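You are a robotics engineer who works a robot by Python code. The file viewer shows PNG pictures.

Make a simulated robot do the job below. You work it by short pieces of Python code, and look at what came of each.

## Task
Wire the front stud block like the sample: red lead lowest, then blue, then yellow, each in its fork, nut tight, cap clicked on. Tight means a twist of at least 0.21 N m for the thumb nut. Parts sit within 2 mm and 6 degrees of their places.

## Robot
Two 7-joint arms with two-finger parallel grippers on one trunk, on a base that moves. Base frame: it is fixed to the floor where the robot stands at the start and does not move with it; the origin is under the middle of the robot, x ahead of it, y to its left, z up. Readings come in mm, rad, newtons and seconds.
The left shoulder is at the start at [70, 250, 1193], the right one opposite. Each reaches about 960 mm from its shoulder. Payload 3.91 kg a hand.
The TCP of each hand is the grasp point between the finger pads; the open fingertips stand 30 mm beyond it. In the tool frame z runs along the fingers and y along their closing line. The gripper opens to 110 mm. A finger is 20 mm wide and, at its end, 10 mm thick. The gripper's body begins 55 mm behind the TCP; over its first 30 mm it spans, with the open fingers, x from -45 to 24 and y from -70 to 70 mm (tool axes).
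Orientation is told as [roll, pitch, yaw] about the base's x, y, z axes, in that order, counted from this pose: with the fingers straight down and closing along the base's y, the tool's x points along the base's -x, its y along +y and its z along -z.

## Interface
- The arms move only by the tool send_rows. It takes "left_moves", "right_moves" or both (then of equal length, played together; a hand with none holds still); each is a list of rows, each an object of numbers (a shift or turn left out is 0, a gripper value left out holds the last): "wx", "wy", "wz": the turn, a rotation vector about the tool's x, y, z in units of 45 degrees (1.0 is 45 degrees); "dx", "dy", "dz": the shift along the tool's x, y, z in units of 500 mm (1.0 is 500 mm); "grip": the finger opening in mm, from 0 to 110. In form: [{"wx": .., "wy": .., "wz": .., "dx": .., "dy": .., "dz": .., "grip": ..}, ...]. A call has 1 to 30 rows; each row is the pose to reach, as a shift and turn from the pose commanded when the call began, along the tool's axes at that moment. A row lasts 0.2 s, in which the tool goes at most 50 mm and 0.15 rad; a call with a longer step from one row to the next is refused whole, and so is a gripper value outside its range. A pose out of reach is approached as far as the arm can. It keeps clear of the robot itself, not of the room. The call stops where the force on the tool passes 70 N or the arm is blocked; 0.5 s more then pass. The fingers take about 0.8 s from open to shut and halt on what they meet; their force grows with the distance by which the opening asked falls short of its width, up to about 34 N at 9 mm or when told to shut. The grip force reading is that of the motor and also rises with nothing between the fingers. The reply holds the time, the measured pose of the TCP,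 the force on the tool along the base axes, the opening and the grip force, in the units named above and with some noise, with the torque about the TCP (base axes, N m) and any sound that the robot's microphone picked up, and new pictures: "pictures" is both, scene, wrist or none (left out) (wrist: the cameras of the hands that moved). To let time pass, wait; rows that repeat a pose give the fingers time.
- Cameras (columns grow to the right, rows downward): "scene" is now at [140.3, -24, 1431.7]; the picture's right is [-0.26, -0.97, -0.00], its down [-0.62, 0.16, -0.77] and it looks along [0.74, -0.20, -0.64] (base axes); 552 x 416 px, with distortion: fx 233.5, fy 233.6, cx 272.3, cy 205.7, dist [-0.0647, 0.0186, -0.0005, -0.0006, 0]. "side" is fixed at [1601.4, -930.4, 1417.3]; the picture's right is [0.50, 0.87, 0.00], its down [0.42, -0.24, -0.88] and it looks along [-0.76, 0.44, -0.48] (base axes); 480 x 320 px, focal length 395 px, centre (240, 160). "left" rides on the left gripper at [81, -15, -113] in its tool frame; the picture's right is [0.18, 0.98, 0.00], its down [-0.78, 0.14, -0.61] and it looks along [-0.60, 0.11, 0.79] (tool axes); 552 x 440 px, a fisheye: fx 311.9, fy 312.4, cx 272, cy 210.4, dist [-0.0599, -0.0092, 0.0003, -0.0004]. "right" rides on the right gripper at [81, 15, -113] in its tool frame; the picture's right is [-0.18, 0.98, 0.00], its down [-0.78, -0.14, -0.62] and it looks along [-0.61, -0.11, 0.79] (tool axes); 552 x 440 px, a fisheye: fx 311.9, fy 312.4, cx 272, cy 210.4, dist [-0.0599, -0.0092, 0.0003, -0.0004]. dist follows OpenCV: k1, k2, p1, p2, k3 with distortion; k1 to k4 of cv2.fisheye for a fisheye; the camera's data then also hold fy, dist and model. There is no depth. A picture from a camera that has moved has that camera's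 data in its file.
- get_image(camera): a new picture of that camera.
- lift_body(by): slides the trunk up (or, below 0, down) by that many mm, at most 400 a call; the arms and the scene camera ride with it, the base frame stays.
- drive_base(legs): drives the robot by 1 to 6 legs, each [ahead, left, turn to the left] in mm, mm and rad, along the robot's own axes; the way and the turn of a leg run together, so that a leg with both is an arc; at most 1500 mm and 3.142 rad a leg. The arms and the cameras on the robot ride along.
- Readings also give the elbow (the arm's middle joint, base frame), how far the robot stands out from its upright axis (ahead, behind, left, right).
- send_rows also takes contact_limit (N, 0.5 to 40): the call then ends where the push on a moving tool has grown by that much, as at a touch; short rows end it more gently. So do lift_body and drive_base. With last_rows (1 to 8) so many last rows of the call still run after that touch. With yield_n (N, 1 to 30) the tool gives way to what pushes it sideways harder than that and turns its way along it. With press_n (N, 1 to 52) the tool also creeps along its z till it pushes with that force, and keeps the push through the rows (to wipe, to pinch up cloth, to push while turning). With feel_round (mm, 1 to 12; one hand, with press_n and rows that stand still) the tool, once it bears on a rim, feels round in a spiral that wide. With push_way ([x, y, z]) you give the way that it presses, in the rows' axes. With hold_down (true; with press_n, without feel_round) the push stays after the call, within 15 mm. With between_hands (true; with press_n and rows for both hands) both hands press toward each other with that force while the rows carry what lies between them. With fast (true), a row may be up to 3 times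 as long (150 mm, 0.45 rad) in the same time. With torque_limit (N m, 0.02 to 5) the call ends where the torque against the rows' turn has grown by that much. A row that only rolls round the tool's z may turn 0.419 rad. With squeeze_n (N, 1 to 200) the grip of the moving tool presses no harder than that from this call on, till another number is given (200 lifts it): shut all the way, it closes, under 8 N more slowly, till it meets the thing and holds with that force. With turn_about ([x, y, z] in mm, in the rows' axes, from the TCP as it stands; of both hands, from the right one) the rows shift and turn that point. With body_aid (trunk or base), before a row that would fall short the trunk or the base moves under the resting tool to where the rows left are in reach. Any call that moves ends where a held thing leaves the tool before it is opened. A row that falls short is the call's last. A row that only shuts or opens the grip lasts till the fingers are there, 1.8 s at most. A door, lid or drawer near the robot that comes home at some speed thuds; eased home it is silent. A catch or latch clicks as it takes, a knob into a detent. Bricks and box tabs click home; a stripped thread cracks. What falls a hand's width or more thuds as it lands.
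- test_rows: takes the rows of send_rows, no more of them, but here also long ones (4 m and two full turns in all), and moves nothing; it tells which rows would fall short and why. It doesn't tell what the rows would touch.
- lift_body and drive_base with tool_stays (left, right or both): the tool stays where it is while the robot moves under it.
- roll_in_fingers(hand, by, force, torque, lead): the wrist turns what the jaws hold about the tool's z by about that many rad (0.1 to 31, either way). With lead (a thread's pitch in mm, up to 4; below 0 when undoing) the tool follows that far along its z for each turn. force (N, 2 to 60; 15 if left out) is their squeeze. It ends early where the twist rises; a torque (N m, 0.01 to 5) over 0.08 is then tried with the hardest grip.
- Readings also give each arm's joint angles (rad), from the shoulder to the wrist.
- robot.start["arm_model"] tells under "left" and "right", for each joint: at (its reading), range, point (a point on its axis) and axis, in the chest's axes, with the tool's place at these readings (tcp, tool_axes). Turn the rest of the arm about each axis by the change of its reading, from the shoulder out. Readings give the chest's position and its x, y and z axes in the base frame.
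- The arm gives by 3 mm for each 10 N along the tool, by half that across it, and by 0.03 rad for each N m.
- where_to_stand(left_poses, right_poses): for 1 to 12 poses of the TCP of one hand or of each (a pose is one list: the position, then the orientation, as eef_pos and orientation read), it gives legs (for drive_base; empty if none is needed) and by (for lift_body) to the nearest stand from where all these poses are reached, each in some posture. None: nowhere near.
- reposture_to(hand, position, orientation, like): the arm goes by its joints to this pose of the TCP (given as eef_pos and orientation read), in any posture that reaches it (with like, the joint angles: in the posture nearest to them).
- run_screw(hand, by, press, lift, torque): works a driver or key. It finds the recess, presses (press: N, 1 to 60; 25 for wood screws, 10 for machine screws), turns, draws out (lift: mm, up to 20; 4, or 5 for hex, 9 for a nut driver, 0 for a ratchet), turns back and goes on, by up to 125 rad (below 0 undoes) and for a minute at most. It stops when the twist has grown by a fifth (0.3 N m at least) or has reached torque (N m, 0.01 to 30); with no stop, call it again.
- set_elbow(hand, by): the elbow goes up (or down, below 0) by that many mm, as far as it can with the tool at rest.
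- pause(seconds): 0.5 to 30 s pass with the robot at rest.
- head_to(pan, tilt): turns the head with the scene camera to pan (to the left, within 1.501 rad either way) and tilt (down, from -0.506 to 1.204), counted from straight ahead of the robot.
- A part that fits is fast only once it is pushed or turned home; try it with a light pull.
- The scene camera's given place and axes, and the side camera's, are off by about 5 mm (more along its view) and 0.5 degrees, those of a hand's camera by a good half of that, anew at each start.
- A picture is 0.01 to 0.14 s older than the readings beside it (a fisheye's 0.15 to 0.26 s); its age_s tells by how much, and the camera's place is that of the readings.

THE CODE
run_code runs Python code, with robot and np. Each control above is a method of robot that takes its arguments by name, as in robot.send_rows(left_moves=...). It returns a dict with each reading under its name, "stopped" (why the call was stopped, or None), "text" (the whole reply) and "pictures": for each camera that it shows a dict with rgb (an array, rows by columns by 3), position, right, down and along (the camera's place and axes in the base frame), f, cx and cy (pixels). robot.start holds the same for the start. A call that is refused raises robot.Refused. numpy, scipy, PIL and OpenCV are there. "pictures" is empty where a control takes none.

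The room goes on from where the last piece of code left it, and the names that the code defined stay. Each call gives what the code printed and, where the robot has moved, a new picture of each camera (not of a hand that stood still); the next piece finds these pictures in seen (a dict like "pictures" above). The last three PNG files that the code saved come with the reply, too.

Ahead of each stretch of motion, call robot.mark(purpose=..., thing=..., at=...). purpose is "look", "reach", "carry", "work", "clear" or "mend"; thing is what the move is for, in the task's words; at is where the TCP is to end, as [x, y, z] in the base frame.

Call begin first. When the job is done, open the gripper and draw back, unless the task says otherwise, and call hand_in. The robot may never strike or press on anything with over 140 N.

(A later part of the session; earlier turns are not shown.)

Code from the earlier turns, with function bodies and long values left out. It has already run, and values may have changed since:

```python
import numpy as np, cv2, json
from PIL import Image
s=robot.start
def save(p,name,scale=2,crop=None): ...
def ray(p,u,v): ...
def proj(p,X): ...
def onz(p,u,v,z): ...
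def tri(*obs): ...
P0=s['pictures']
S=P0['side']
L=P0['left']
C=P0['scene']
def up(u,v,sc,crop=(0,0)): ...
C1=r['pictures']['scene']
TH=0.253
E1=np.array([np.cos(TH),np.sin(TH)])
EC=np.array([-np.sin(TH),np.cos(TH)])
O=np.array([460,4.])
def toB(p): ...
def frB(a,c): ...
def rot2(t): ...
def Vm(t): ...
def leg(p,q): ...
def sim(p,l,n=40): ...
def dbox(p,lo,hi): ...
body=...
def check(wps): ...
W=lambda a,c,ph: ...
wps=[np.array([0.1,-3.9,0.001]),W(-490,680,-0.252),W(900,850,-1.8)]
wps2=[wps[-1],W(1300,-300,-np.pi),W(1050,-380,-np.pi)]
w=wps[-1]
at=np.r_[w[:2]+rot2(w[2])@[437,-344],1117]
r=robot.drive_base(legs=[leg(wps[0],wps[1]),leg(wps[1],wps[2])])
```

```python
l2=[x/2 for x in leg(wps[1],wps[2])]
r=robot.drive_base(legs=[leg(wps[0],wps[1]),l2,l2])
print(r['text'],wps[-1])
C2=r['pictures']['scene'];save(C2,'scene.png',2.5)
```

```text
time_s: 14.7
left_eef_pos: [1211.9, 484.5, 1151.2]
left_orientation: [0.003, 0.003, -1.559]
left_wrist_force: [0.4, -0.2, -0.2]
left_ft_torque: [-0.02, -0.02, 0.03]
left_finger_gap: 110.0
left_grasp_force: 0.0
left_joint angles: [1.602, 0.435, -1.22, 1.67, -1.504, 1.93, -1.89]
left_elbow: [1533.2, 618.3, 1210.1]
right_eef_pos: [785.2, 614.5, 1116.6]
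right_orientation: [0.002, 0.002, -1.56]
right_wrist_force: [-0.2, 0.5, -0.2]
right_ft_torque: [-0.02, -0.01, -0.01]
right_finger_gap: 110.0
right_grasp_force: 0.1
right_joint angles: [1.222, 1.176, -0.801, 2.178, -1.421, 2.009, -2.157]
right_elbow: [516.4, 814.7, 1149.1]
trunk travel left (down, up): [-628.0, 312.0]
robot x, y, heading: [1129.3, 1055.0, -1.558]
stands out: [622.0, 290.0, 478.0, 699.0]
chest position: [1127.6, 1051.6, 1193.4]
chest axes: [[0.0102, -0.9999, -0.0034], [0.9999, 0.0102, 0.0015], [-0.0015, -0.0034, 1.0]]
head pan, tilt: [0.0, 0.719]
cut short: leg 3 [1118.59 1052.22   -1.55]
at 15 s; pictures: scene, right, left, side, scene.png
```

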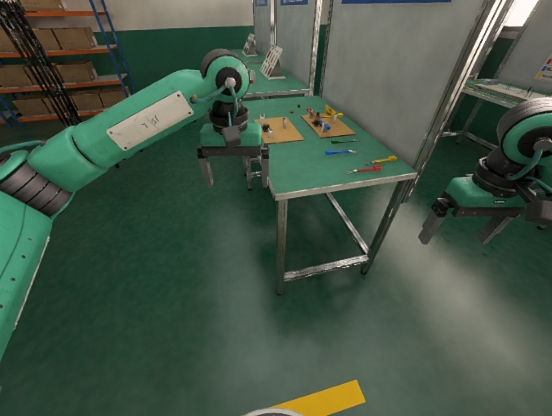

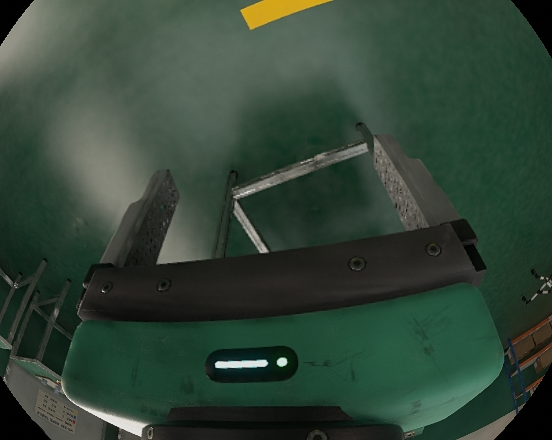

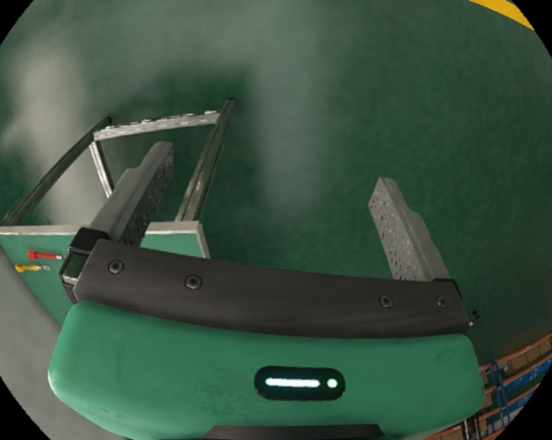

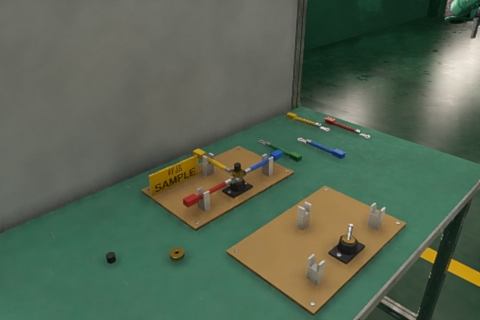

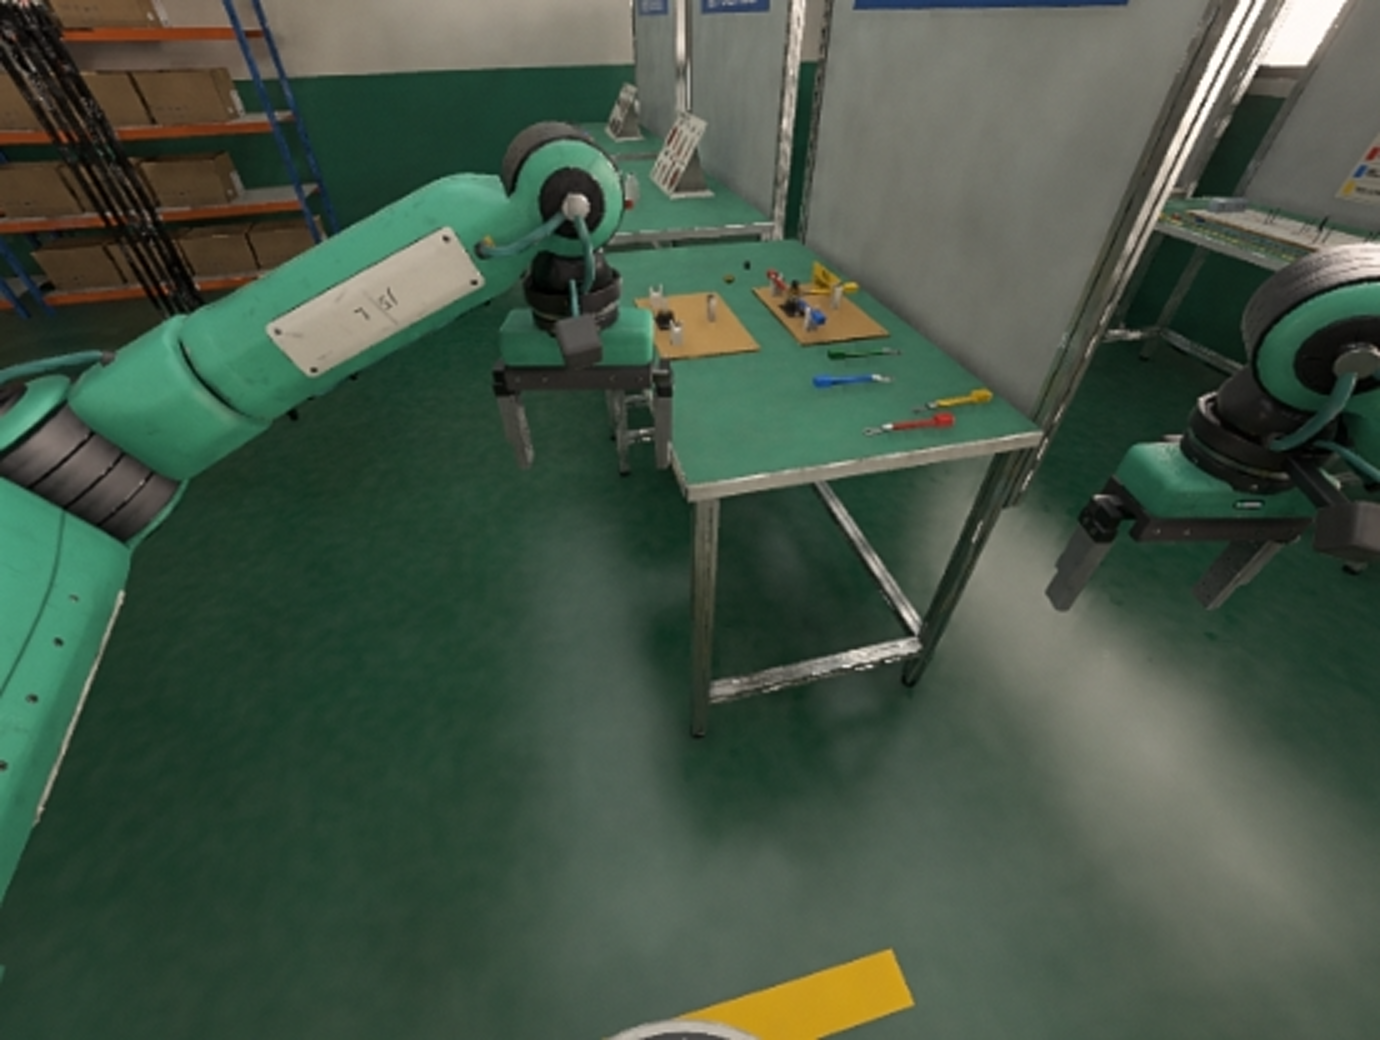

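```python
print(r['stopped'])
from scipy.spatial.transform import Rotation as Rot
from scipy.optimize import least_squares
AM=s['arm_model']
R0=np.diag([-1.,1,-1])
def ori2R(o): return Rot.from_euler('xyz',o).as_matrix()@R0
def R2ori(R): return Rot.from_matrix(R@R0).as_euler('xyz')
def fk(h,q,full=False):
    m=AM[h];R=np.eye(3);t=np.zeros(3);pts=[]
    for i in range(7):
        p=np.array(m['point'][i]);pts.append(R@p+t)
        Ri=Rot.from_rotvec(np.array(m['axis'][i])/np.linalg.norm(m['axis'][i])*(q[i]-m['at'][i])).as_matrix()
        t=R@(p-Ri@p)+t;R=R@Ri
    T=R@np.array(m['tcp'])+t;RT=R@np.array(m['tool_axes']).T
    return (T,RT,pts) if full else (T,RT)
def ik(h,p,R,q0):
    rg=np.array(AM[h]['range']);mid=rg.mean(1);hw=(rg[:,1]-rg[:,0])/2
    def f(q):
        T,RT=fk(h,q);return np.r_[(T-p),300*Rot.from_matrix(RT@R.T).as_rotvec(),1.0*((q-mid)/hw)**6,0.3*(q-q0)]
    o=least_squares(f,np.clip(q0,rg[:,0]+1e-3,rg[:,1]-1e-3),bounds=(rg[:,0],rg[:,1]))
    return o.x,np.linalg.norm(o.fun[:6])
for n,a,b in [('yring',(981,388),(918,411)),('rring',(1101,409),(871,432)),('bring',(902,418),(887,379)),('nut',(531,760),(729,279)),('cap',(332,772),(747,265)),('fbc1',(978,559),(759,349)),('sbc1',(716,438),(888,335)),('sbc2',(882,516),(801,344))]:
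    X,e=tri((S,*up(*a,3)),(C2,*up(*b,2.5)));print(n,X,e,toB(X))
print(toB(onz(C2,*up(690,486,2.5),860)),toB(onz(C2,*up(1043,432,2.5),860)))
tasks=[('right','rpick',271,56,892,-7),('right','rplace',578,647,930,90),('right','rplaceup',578,647,990,90),('right','bpick',250,236,892,-180),('right','bplace',578,531,930,-90),('right','ypick',150,110,892,0),('right','yplace',520,589,930,0),('left','nut',341,850,892,0),('left','cap',258,953,892,0),('left','stud',578,589,950,0)]
for (ra,rb,ph,cz) in [(950,480,0,1193),(930,470,0.1,1193),(950,430,0.2,1193)]:
    print(ra,rb,ph)
    for h,n,a,b,z,ps in tasks:
        xy=rot2(-ph)@[ra-a,b-rb];p=np.r_[xy-[4.6,4],z-cz];q0=np.array(AM[h]['at']);q0[6]+=np.radians(ps)*(-1 if h=='right' else 1)
        q,e=ik(h,p,ori2R([0,0,np.radians(ps)-ph]),q0);print('  ',n,p,q,round(e,1),fk(h,q,1)[2][3])
```

```text
None
yring [682.8  -51.63 853.04] [7.0, 7.0] [ 201.78 -109.63]
rring [792.29  25.38 853.85] [6.53, 6.53] [327.06 -62.48]
bring [ 706.96 -181.57  853.34] [10.2, 10.2] [ 192.65 -241.48]
nut [1010.22 -733.34  860.05] [6.33, 6.33] [ 348.14 -851.59]
cap [ 951.86 -853.21  859.3 ] [5.2, 5.2] [ 261.64 -953.04]
fbc1 [ 965.19 -299.49  857.32] [7.1, 7.1] [ 413.14 -420.28]
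sbc1 [ 654.49 -384.08  858.7 ] [8.66, 8.66] [  91.15 -424.41]
sbc2 [ 866.87 -329.11  857.8 ] [8.32, 8.32] [ 310.54 -424.35]
[691.69  23.11] [32.84 24.51]
950 480 0
   rpick [ 674.4 -428.  -301. ] [ 1.3   0.88 -1.43  1.27 -1.71  1.46 -2.64] 0.0 [ 325.9  -545.57  -66.42]
   rplace [ 367.4  163.  -263. ] [ 1.5  -0.09 -1.71  1.78 -1.67  1.46 -2.83] 0.0 [ 461.01 -192.89  -30.08]
   rplaceup [ 367.4  163.  -203. ] [ 1.58 -0.09 -1.62  1.8  -1.57  1.52 -2.83] 0.0 [ 462.45 -194.65    4.69]
   bpick [ 695.4 -248.  -301. ] [ 1.32  0.61 -1.45  1.29 -1.76  1.5   0.67] 0.0 [ 394.68 -462.36  -79.58]
   bplace [ 367.4   47.  -263. ] [ 1.43  0.21 -1.66  2.07 -1.74  1.53  0.3 ] 0.0 [ 457.4  -311.99  -53.07]
   ypick [ 795.4 -374.  -301. ] [ 1.42  0.45 -1.59  0.59 -1.58  1.42 -3.  ] 0.2 [ 430.41 -404.74  -53.74]
   yplace [ 425.4  105.  -263. ] [ 1.44  0.09 -1.64  1.8  -1.71  1.52 -1.42] 0.0 [ 462.44 -263.04  -51.42]
   nut [ 604.4  366.  -301. ] [ 1.37  0.97 -1.58  1.61 -1.69  1.4  -2.49] 0.0 [302.31 570.82 -46.9 ]
   cap [ 687.4  469.  -301. ] [ 1.39  0.88 -1.58  1.15 -1.61  1.4  -2.87] 0.0 [331.05 547.44 -46.43]
   stud [ 367.4  105.  -243. ] [ 1.52  0.64 -1.7   2.34 -1.71  1.48 -1.43] 0.0 [398.82 472.61 -18.2 ]
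930 470 0.1
   rpick [ 609.78 -481.72 -301.  ] [ 1.21  1.08 -1.34  1.45 -1.73  1.46 -2.56] 0.0 [ 259.07 -592.76  -66.96]
   rplace [ 363.31  136.97 -263.  ] [ 1.49 -0.03 -1.7   1.86 -1.69  1.47 -2.71] 0.0 [ 463.4  -217.59  -33.9 ]
   rplaceup [ 363.31  136.97 -203.  ] [ 1.58 -0.03 -1.62  1.88 -1.57  1.52 -2.71] 0.0 [ 464.98 -218.78    6.06]
   bpick [ 648.64 -304.72 -301.  ] [ 1.28  0.79 -1.41  1.48 -1.77  1.5   0.78] 0.0 [ 348.59 -520.16  -80.63]
   bplace [ 351.73   21.55 -263.  ] [ 1.43  0.27 -1.67  2.16 -1.76  1.53  0.43] 0.0 [ 452.85 -334.55  -54.7 ]
   ypick [ 735.56 -440.07 -301.  ] [ 1.36  0.72 -1.48  0.93 -1.67  1.44 -2.83] 0.0 [ 372.88 -497.78  -62.  ]
   yplace [ 415.23   73.47 -263.  ] [ 1.44  0.16 -1.64  1.9  -1.72  1.52 -1.3 ] 0.0 [ 460.03 -293.76  -52.18]
   nut [ 619.39  315.3  -301.  ] [ 1.39  0.87 -1.61  1.59 -1.69  1.41 -2.51] 0.0 [334.68 543.92 -47.85]
   cap [ 712.26  409.5  -301.  ] [ 1.41  0.77 -1.6   1.11 -1.61  1.4  -2.89] 0.0 [362.88 515.3  -47.4 ]
   stud [ 357.52   79.26 -243.  ] [ 1.53  0.55 -1.71  2.33 -1.7   1.48 -1.46] 0.0 [416.61 443.29 -16.6 ]
950 430 0.2
   rpick [ 586.56 -505.44 -301.  ] [ 1.15  1.15 -1.29  1.5  -1.73  1.46 -2.49] 0.0 [ 232.8  -606.28  -66.87]
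   rplace [ 403.1   134.77 -263.  ] [ 1.49 -0.   -1.69  1.78 -1.68  1.47 -2.72] 0.0 [ 464.08 -228.6   -34.18]
   rplaceup [ 403.1   134.77 -203.  ] [ 1.58  0.   -1.62  1.8  -1.57  1.52 -2.72] 0.0 [ 465.67 -229.97    4.69]
   bpick [ 642.9 -333.2 -301. ] [ 1.26  0.85 -1.39  1.49 -1.77  1.5   0.83] 0.0 [ 333.54 -535.04  -80.56]
   bplace [ 380.05   21.08 -263.  ] [ 1.43  0.29 -1.65  2.09 -1.75  1.53  0.45] 0.0 [ 451.09 -342.22  -54.6 ]
   ypick [ 715.88 -476.56 -301.  ] [ 1.34  0.8  -1.44  0.98 -1.68  1.45 -2.76] 0.0 [ 351.23 -521.94  -63.72]
   yplace [ 448.42   66.4  -263.  ] [ 1.44  0.19 -1.63  1.83 -1.72  1.52 -1.29] 0.0 [ 458.78 -303.42  -52.37]
   nut [ 675.7   286.64 -301.  ] [ 1.42  0.71 -1.63  1.37 -1.65  1.4  -2.67] 0.0 [377.76 497.55 -47.29]
   cap [ 777.51  371.1  -301.  ] [ 1.45  0.57 -1.67  0.87 -1.57  1.37 -3.  ] 17.5 [409.92 451.21 -42.47]
   stud [ 391.57   77.93 -243.  ] [ 1.53  0.56 -1.7   2.24 -1.69  1.48 -1.65] 0.0 [415.23 445.87 -15.67]
at 15 s; pictures: none, as the robot has not moved
```

```python
for px in [(293,417),(353,378),(697,738),(625,474)]: print(toB(onz(C2,*up(*px,2.5),0)))
print(toB(onz(C2,*up(690,486,2.5),850)),toB(onz(C2,*up(672,452,2.5),850)),toB(onz(S,*up(1438,540,3),850)),toB(onz(S,*up(1062,958,3),850)))
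cur=np.array(r['robot x, y, heading'])
body['base']=(0,0,300)
wps2=[cur,W(1120,50,-2.55),W(945,-470,-np.pi+0.1)]
check(wps2)
```

```text
[ 2103.63 -1981.46]
[ 1887.2  -2314.37]
[659.48   0.51]
[  649.65 -1156.19]
[688.48  11.  ] [695.04 -86.53] [673.42 -78.34] [ 677.58 -725.14]
[548.62 643.94  -0.74] {'lh': (576, -54), 'lcam': (675, 45), 'lfa': (739, 109), 'rh': (455, 11), 're': (607, 338), 'rfa': (540, 204), 'le': (855, 225), 'base': (781, 153)}
[344.35 434.26  -0.49] {'lh': (271, -85), 'lcam': (387, -35), 'lfa': (371, -60), 'rh': (358, -85), 're': (537, 23), 'rfa': (469, -60), 'le': (422, -85), 'base': (605, -25)}
at 15 s; pictures: none, as the robot has not moved
```

```python
w=wps2[-1]; at=np.r_[w[:2]+rot2(w[2])@[437,-344],1117]
robot.mark(purpose="reach",thing="front of the bench with the stud block",at=at.tolist())
r=robot.drive_base(legs=[leg(wps2[0],wps2[1]),leg(wps2[1],wps2[2])])
print(r['text'],wps2[-1],r['stopped'])
C3=r['pictures']['scene'];save(C3,'scene.png',2.5)
```

```text
time_s: 22.3
left_eef_pos: [986.3, -471.8, 1151.0]
left_orientation: [0.001, 0.002, -2.784]
left_wrist_force: [-0.4, 0.6, -0.4]
left_ft_torque: [-0.02, -0.01, -0.02]
left_finger_gap: 110.0
left_grasp_force: 0.1
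left_joint angles: [1.602, 0.435, -1.222, 1.669, -1.504, 1.93, -1.89]
left_elbow: [1225.1, -727.5, 1214.4]
right_eef_pos: [962.5, -27.5, 1116.0]
right_orientation: [0.003, 0.005, -2.783]
right_wrist_force: [0.0, -0.6, 0.9]
right_ft_torque: [0.03, 0.0, -0.03]
right_finger_gap: 110.0
right_grasp_force: 0.1
right_joint angles: [1.222, 1.176, -0.803, 2.178, -1.421, 2.009, -2.157]
right_elbow: [1062.7, 295.9, 1150.5]
trunk travel left (down, up): [-628.0, 312.0]
robot x, y, heading: [1492.0, -198.8, -2.789]
stands out: [623.0, 290.0, 479.0, 698.0]
chest position: [1490.8, -199.0, 1193.4]
chest axes: [[-0.9366, -0.3505, -0.0041], [0.3505, -0.9366, 0.0007], [-0.0041, -0.0008, 1.0]]
head pan, tilt: [0.0, 0.719] [1492.56 -214.5    -2.79] None
at 22 s; pictures: scene, right, left, side, scene.png
```

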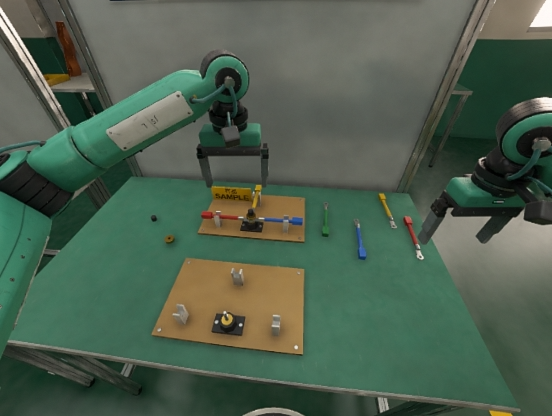

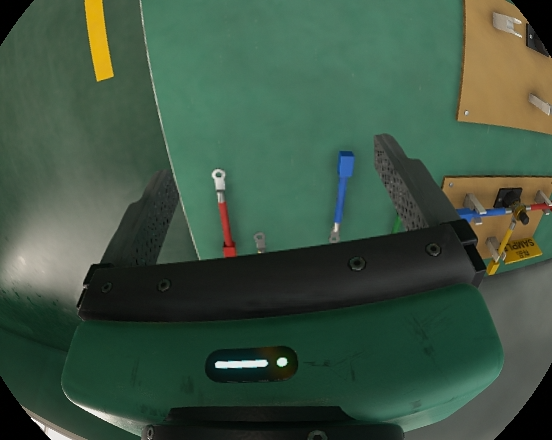

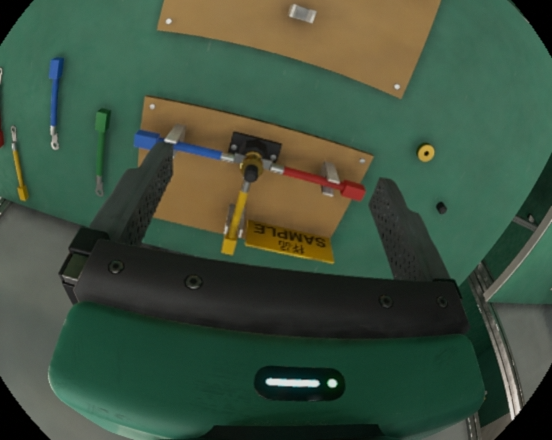

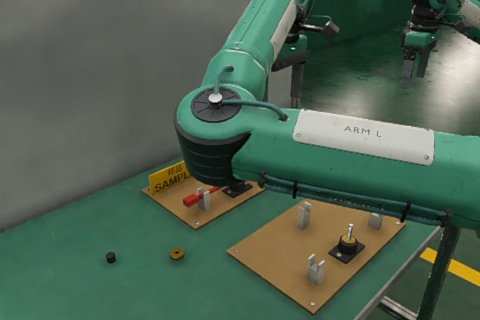

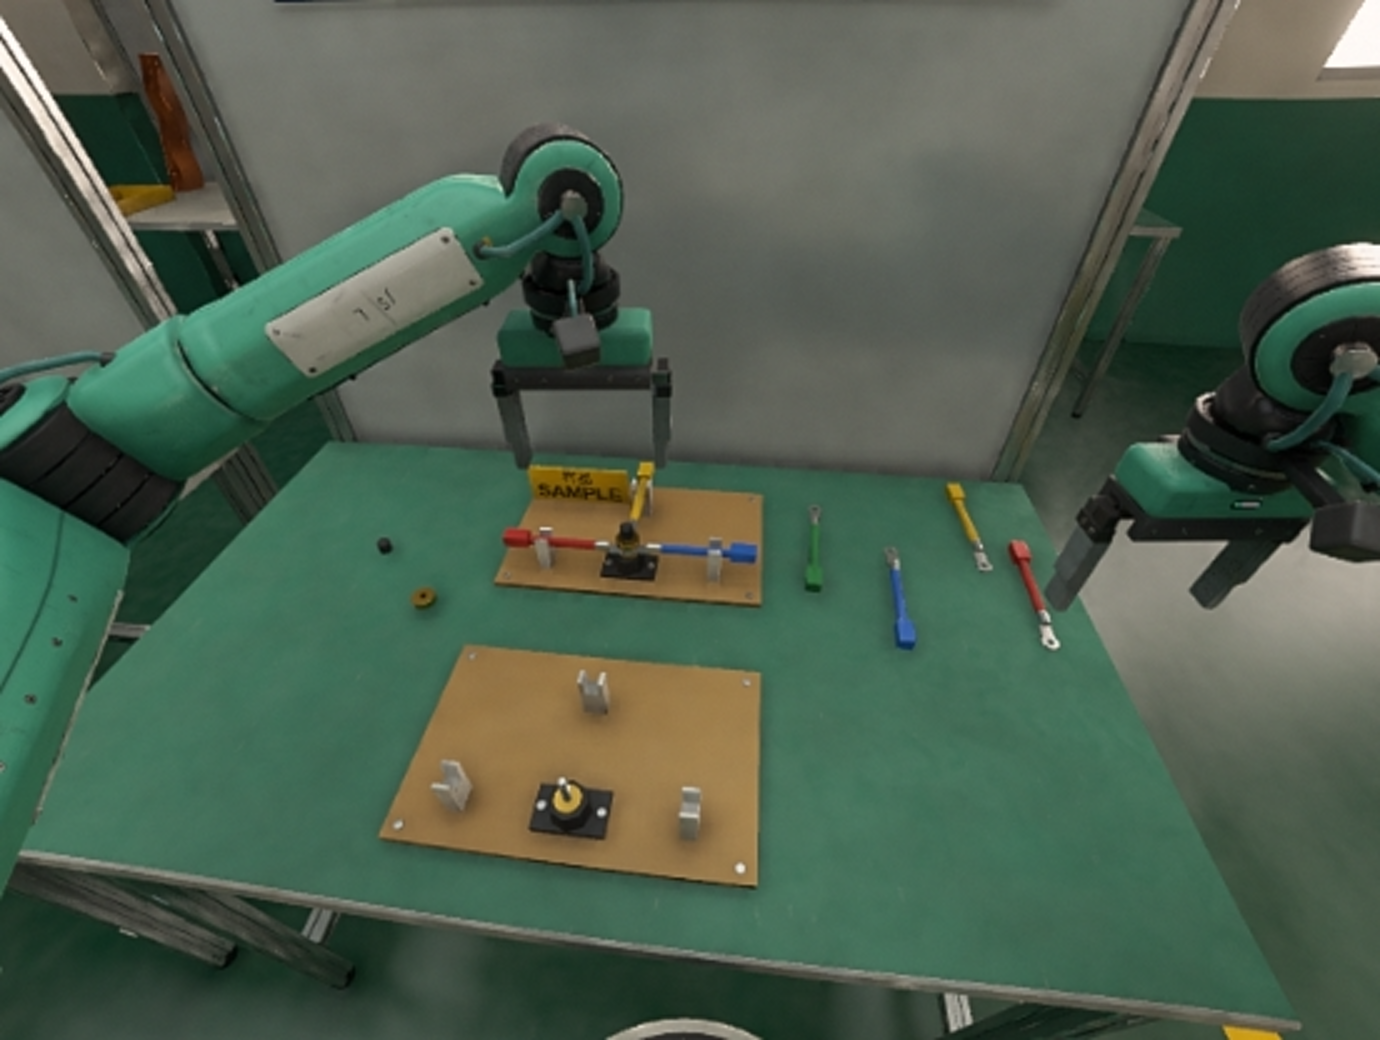

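```python
def shot(cam,n=5):
    ps=[robot.get_image(camera=cam) for _ in range(n)]
    pp=[p['pictures'][cam] for p in ps]
    o=dict(pp[-1]);o['rgb']=np.clip(np.mean([p['rgb'].astype(float) for p in pp],0)+.5,0,255).astype(np.uint8)
    for k in ['position','right','down','along']: o[k]=np.mean([p[k] for p in pp],0)
    o['sd']=np.std([p['position'] for p in pp],0);o['cam']=cam;o['keys']=list(ps[-1].keys())
    if cam in('left','right') and cam+'_eef_pos' in ps[-1]:
        o['tcp']=np.mean([p[cam+'_eef_pos'] for p in ps],0)
        o['R']=Rot.from_matrix([ori2R(p[cam+'_orientation']) for p in ps]).mean().as_matrix()
    return o
L3=shot('left');R3=shot('right');C3=shot('scene');S3=shot('side')
print(L3['keys'],L3['sd'],R3['sd'],C3['sd'])
print(L3['position'],R3['position'])
save(L3,'left.png',3);save(R3,'right.png',3);save(C3,'scene.png',5,(140,170,440,370))
```

```text
['stopped', 'text', 'taken', 'pictures'] [0. 0. 0.] [0. 0. 0.] [0. 0. 0.]
[1057.2 -431.8 1264.2] [1043.2  -12.7 1231.7]
at 22 s; pictures: left.png, right.png, scene.png
```

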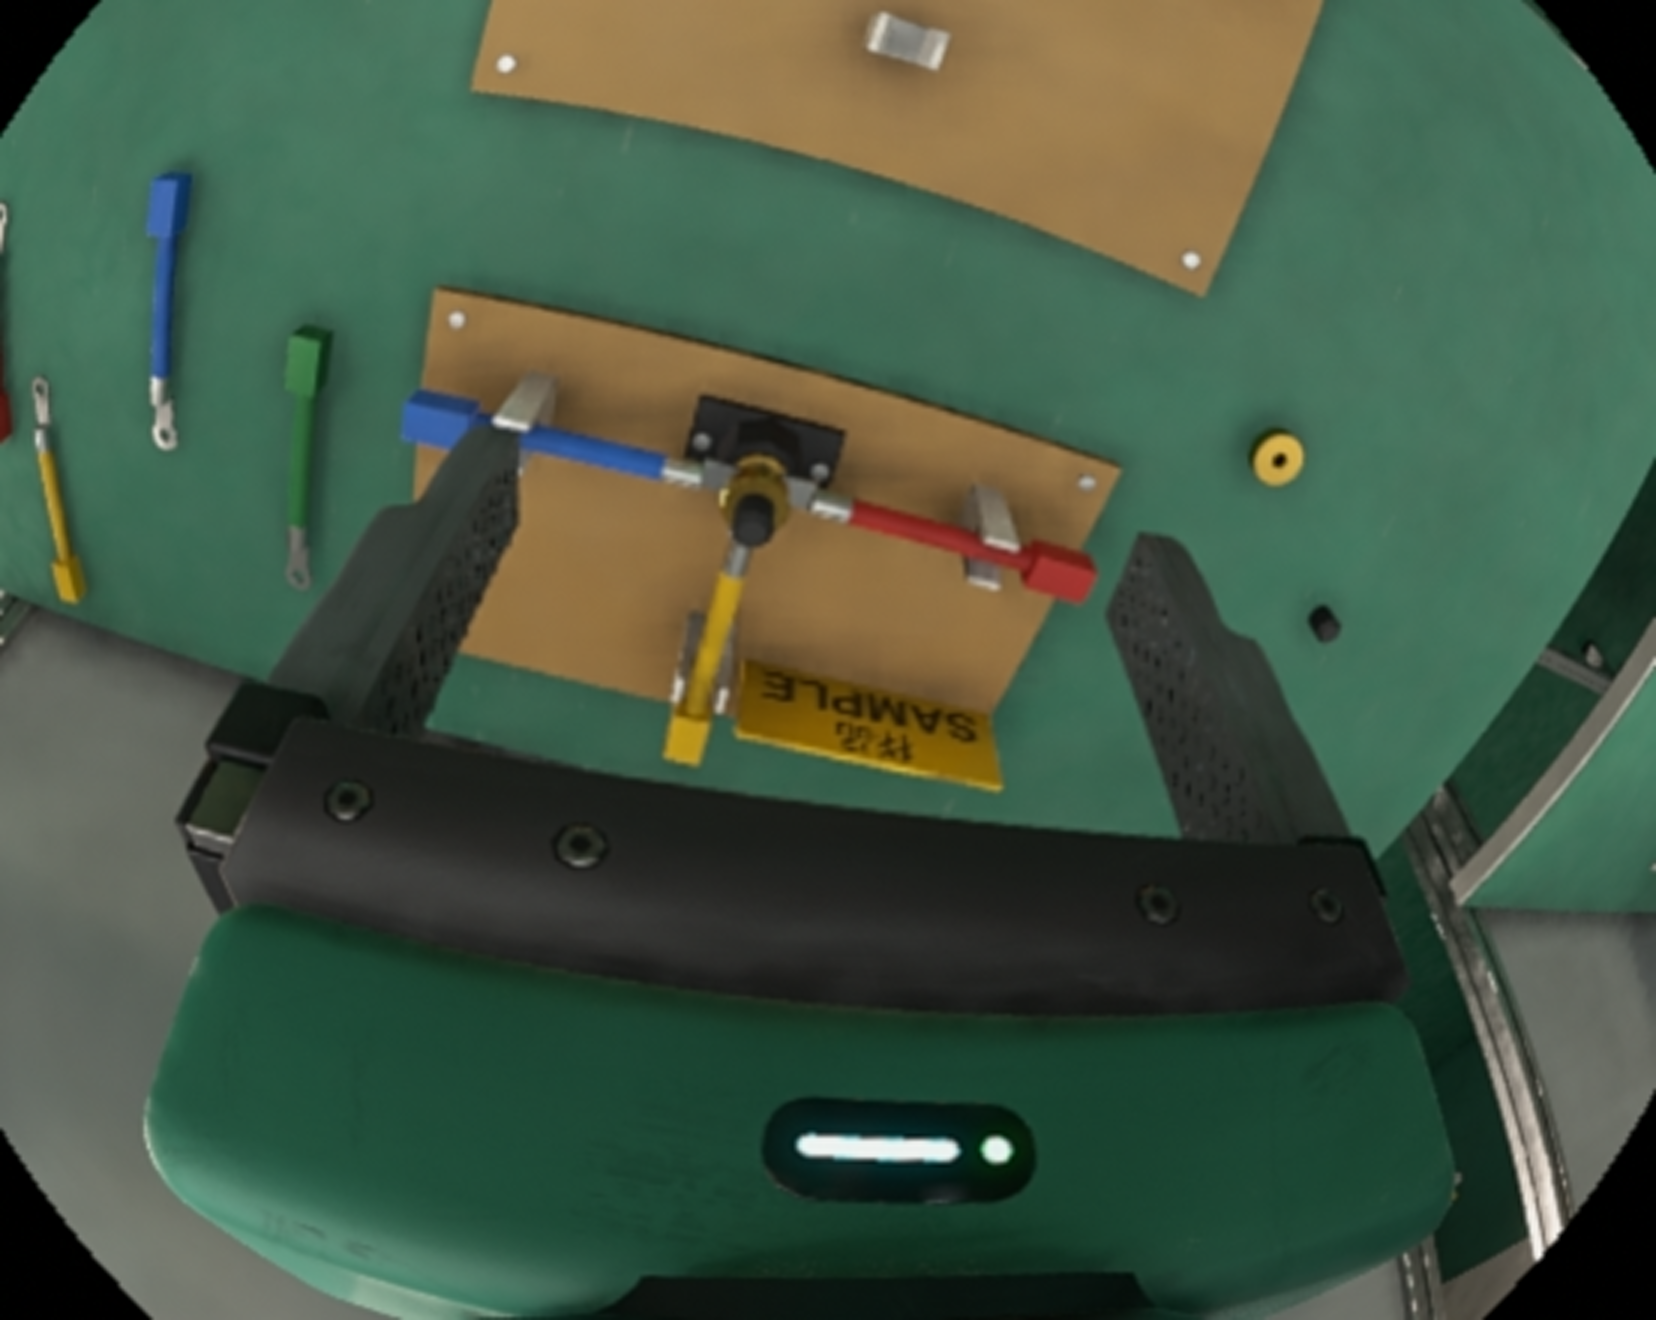

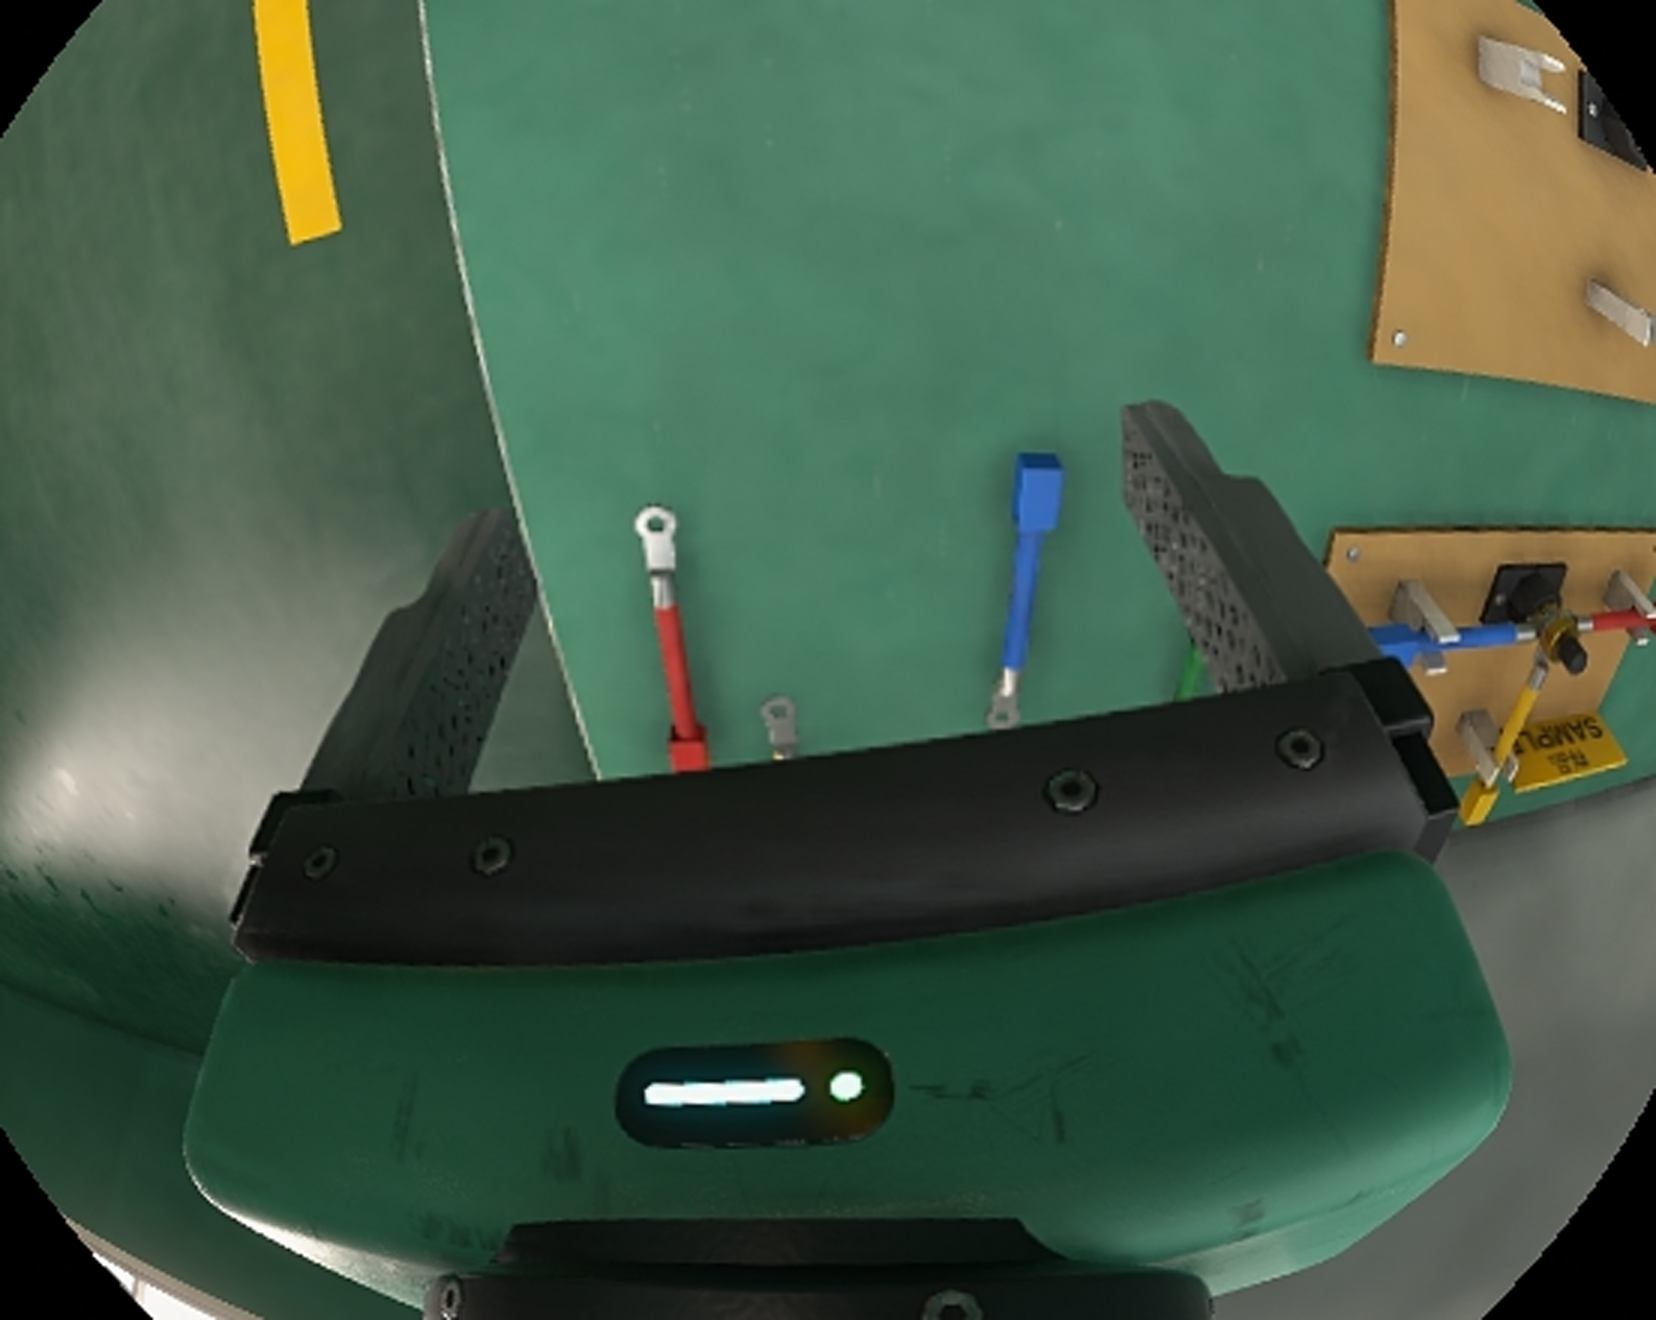

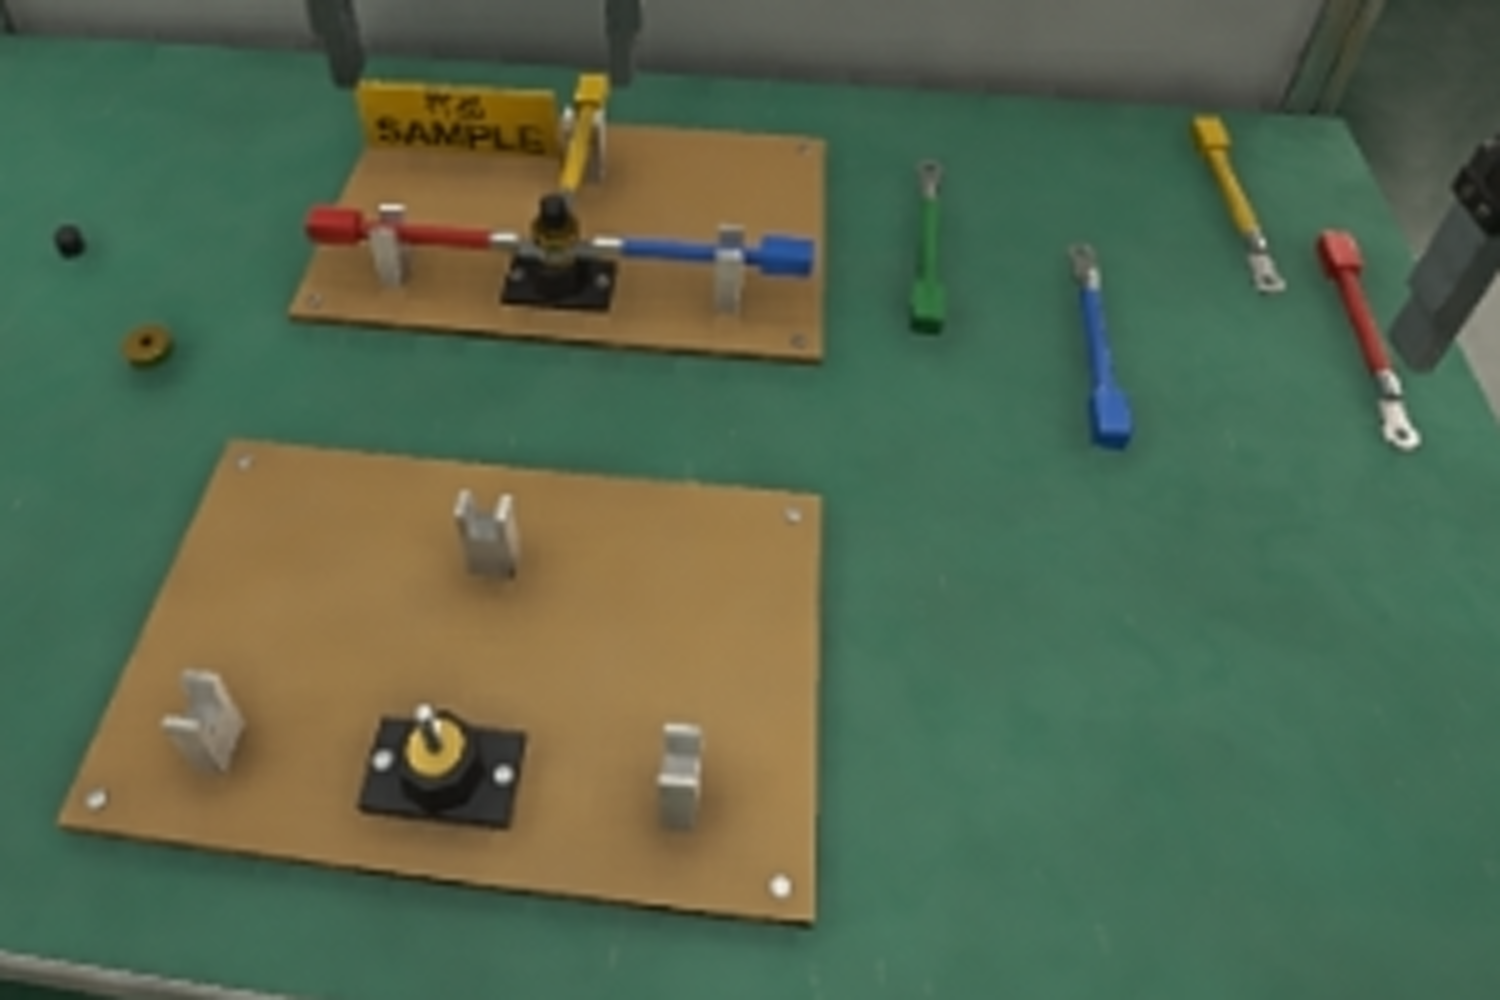

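```python
def camR(p): return np.stack([p['right'],p['down'],p['along']],1)
def mount(rd,p,h):
    R=ori2R(rd[h+'_orientation']);return R.T@(p['position']-np.array(rd[h+'_eef_pos'])),R.T@camR(p)
np.set_printoptions(precision=4)
for h,p in (('left',L3),('right',R3)):
    for rd,pp in((s,P0[h]),(r,p),(r,seen[h])):
        t,M=mount(rd,pp,h);print(h,t,M.T.ravel())
np.set_printoptions(precision=2)
print(robot.get_image(camera='right')['text'])
def tiles(items,name,half=20,sc=10,cols=4):
    # items: (pic,u,v[,marks]) ; ticks every 5 px, labelled every 10
    ts=[]
    for it in items:
        p,u,v=it[:3];u=int(round(u));v=int(round(v))
        im=cv2.copyMakeBorder(p['rgb'],200,200,200,200,cv2.BORDER_CONSTANT)[v-half+200:v+half+200,u-half+200:u+half+200]
        im=np.ascontiguousarray(cv2.resize(im,None,fx=sc,fy=sc,interpolation=cv2.INTER_CUBIC))
        for k in range(-half,half):
            x=int((k+half+.5)*sc)
            if (u+k)%5==0:
                cv2.line(im,(x,0),(x,6),(255,255,0),1)
                if (u+k)%10==0: cv2.putText(im,str(u+k),(x-12,18),0,0.4,(255,255,0),1)
            if (v+k)%5==0:
                cv2.line(im,(0,x),(6,x),(255,255,0),1)
                if (v+k)%10==0: cv2.putText(im,str(v+k),(8,x+4),0,0.4,(255,255,0),1)
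        if len(it)>3:
            for m in np.atleast_2d(it[3]):
                cv2.circle(im,(int((m[0]-u+half+.5)*sc),int((m[1]-v+half+.5)*sc)),2,(255,0,255),-1)
        im[-1]=255;im[:,-1]=255
        ts.append(im)
    while len(ts)%cols: ts.append(np.zeros_like(ts[0]))
    Image.fromarray(np.vstack([np.hstack(ts[i:i+cols]) for i in range(0,len(ts),cols)])).save(name)
its=[]
for h in('right','left'):
    R=ori2R(s[h+'_orientation']);T=np.array(s[h+'_eef_pos'])
    for sg in(-1,1):
        pts=proj(P0[h],[T+R@[x,sg*y,30] for x,y in((10,55),(-10,55),(10,65))]);print(h,sg,pts.ravel())
        its.append((P0[h],*pts[:2].mean(0),pts))
tiles(its,'t.png',half=30,sc=10,cols=2)
```

```text
left [  81.      -12.9588 -113.7394] [ 0.1778  0.9841  0.0025 -0.7759  0.1417 -0.6148 -0.6053  0.1074  0.7887]
left [  80.6421  -12.5402 -113.0515] [ 0.1789  0.9839 -0.0014 -0.7764  0.1404 -0.6144 -0.6042  0.1109  0.789 ]
left [  80.6421  -12.5402 -113.0515] [ 0.1789  0.9839 -0.0014 -0.7764  0.1404 -0.6144 -0.6042  0.1109  0.789 ]
right [  80.7256   14.1382 -112.6969] [-0.1794  0.9837  0.0013 -0.774  -0.1404 -0.6175 -0.6073 -0.1117  0.7866]
right [  81.3385   14.8094 -115.2508] [-0.1786  0.9839  0.0009 -0.7746 -0.1401 -0.6168 -0.6067 -0.1109  0.7871]
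right [  81.3385   14.8094 -115.2508] [-0.1786  0.9839  0.0009 -0.7746 -0.1401 -0.6168 -0.6067 -0.1109  0.7871]
taken
right -1 [171.62 167.26 183.19 196.28 156.12 170.64]
right 1 [374.5  134.74 374.99 167.37 392.05 132.95]
left -1 [169.21 135.1  168.78 167.53 151.83 133.32]
left 1 [371.08 167.43 359.67 196.42 386.61 170.81]
at 22 s; pictures: t.png
```

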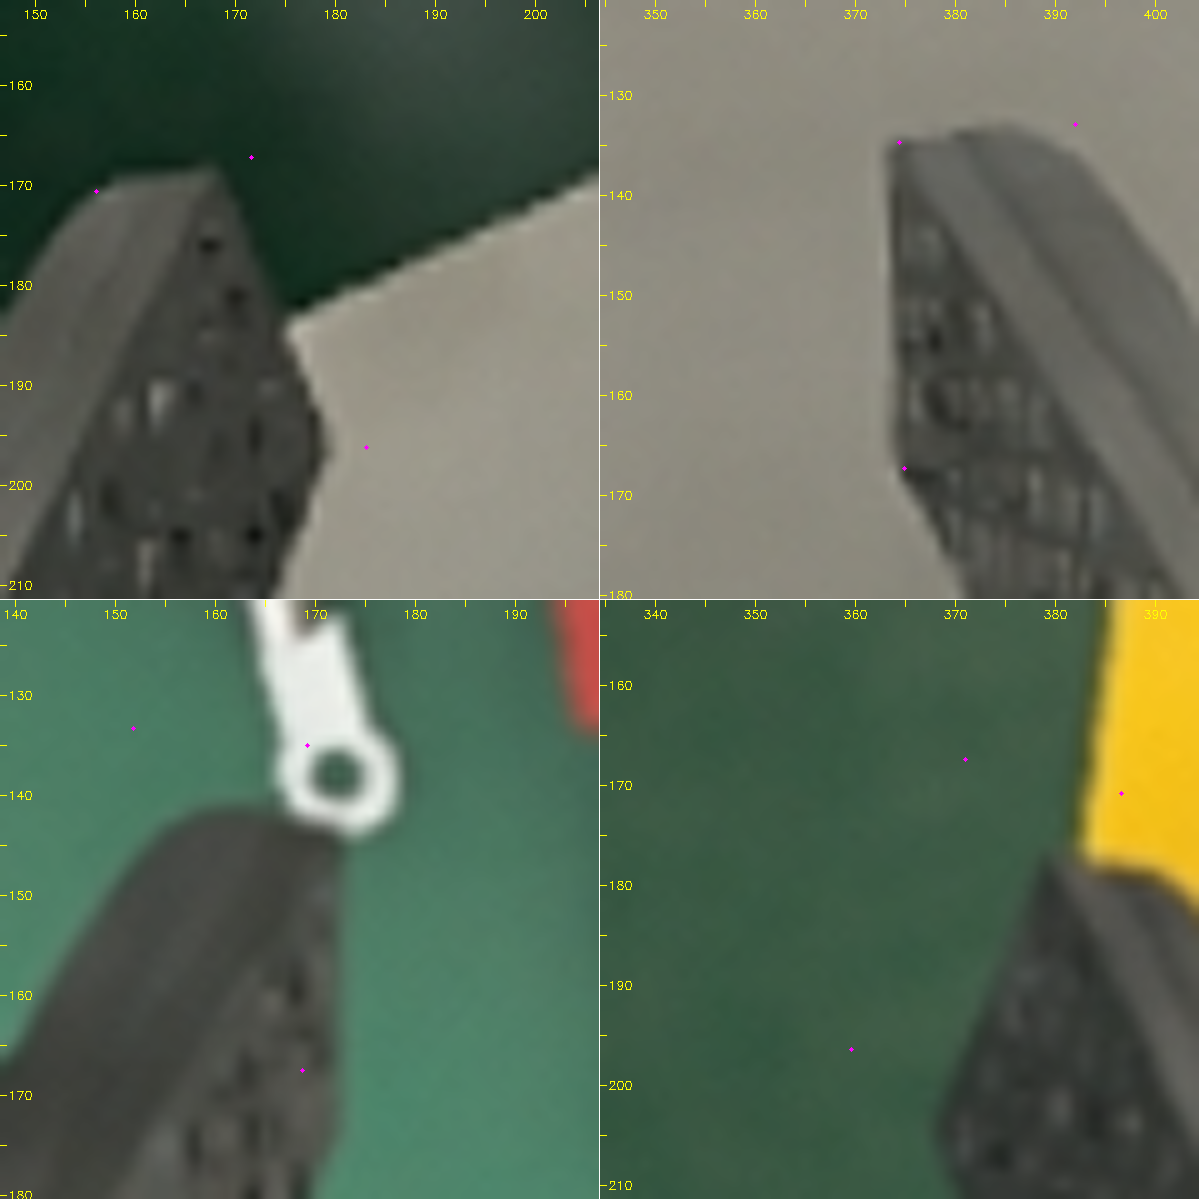

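```python
for p,c in((S,'side'),(L,'left'),(C,'scene'),(C1,'scene'),(C2,'scene')): p['cam']=c
def blob(p,u,v,rad=4,it=4):
    im=p['rgb'].astype(float);ch=im/(im.sum(2,keepdims=True)+1e-6)
    Y,X=np.mgrid[:im.shape[0],:im.shape[1]]
    for _ in range(it):
        d=np.hypot(X-u,Y-v);bg=np.median(ch[(d>rad)&(d<rad+1.5)],0);m=d<=rad
        w=np.linalg.norm(ch[m]-bg,axis=1);w=np.maximum(w-0.3*w.max(),0)
        u,v=(w*X[m]).sum()/w.sum(),(w*Y[m]).sum()/w.sum()
    return u,v
PIC={'S':S,'L0':L,'L3':L3,'R3':R3,'C3':C3}
OBS={}
def add(pn,sc,crop,d,rad=4):
    for k,uv in d.items():
        uv=up(*uv,sc,crop)
        if k[:2] in('fs','ss'): uv=blob(PIC[pn],*uv,rad)
        OBS[(pn,k)]=uv
# fs=front board screws, ss=sample screws; B/F back/front, L/R operator's
add('S',3,(0,0),dict(fsBR=(979,568),fsFR=(1193,669),fsFL=(938,911),fsBL=(709,751),ssFL=(591,667),ssFR=(862,516),nut=(531,757),stud=(1052,676),yring=(981,388),rring=(1101,409),bring=(902,418),gring=(786,426)),3)
add('L0',2.5,(0,0),dict(ssBR=(42,302),ssFR=(120,506),yring=(431,346),rring=(541,507),bring=(256,351),gring=(122,275)),2.8)
add('L3',3,(0,0),dict(fsBR=(506,63),fsBL=(1191,260),ssFR=(457,319),ssFL=(1087,483),nut=(1279,460),bring=(165,435),gring=(298,575),yring=(40,389)))
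add('R3',3,(0,0),dict(fsBR=(1399,338),ssFR=(1353,553),rring=(655,524),yring=(778,712),bring=(1003,716),bsR=(1593,108)))
add('C3',5,(140,170),dict(fsBR=(793,515),fsFR=(780,886),fsFL=(96,798),fsBL=(244,462),ssFL=(314,301),ssFR=(799,341),ssBR=(803,149),nut=(147,341),stud=(424,712),bsR=(503,774),yring=(1268,281),rring=(1402,435),bring=(1081,255),gring=(930,169)),3)
ks=list(OBS);print(ks)
tiles([(PIC[a],*OBS[(a,k)],OBS[(a,k)]) for a,k in ks],'t.png',half=9,sc=10,cols=8)
```

```text
[('S', 'fsBR'), ('S', 'fsFR'), ('S', 'fsFL'), ('S', 'fsBL'), ('S', 'ssFL'), ('S', 'ssFR'), ('S', 'nut'), ('S', 'stud'), ('S', 'yring'), ('S', 'rring'), ('S', 'bring'), ('S', 'gring'), ('L0', 'ssBR'), ('L0', 'ssFR'), ('L0', 'yring'), ('L0', 'rring'), ('L0', 'bring'), ('L0', 'gring'), ('L3', 'fsBR'), ('L3', 'fsBL'), ('L3', 'ssFR'), ('L3', 'ssFL'), ('L3', 'nut'), ('L3', 'bring'), ('L3', 'gring'), ('L3', 'yring'), ('R3', 'fsBR'), ('R3', 'ssFR'), ('R3', 'rring'), ('R3', 'yring'), ('R3', 'bring'), ('R3', 'bsR'), ('C3', 'fsBR'), ('C3', 'fsFR'), ('C3', 'fsFL'), ('C3', 'fsBL'), ('C3', 'ssFL'), ('C3', 'ssFR'), ('C3', 'ssBR'), ('C3', 'nut'), ('C3', 'stud'), ('C3', 'bsR'), ('C3', 'yring'), ('C3', 'rring'), ('C3', 'bring'), ('C3', 'gring')]
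at 22 s; pictures: t.png
```

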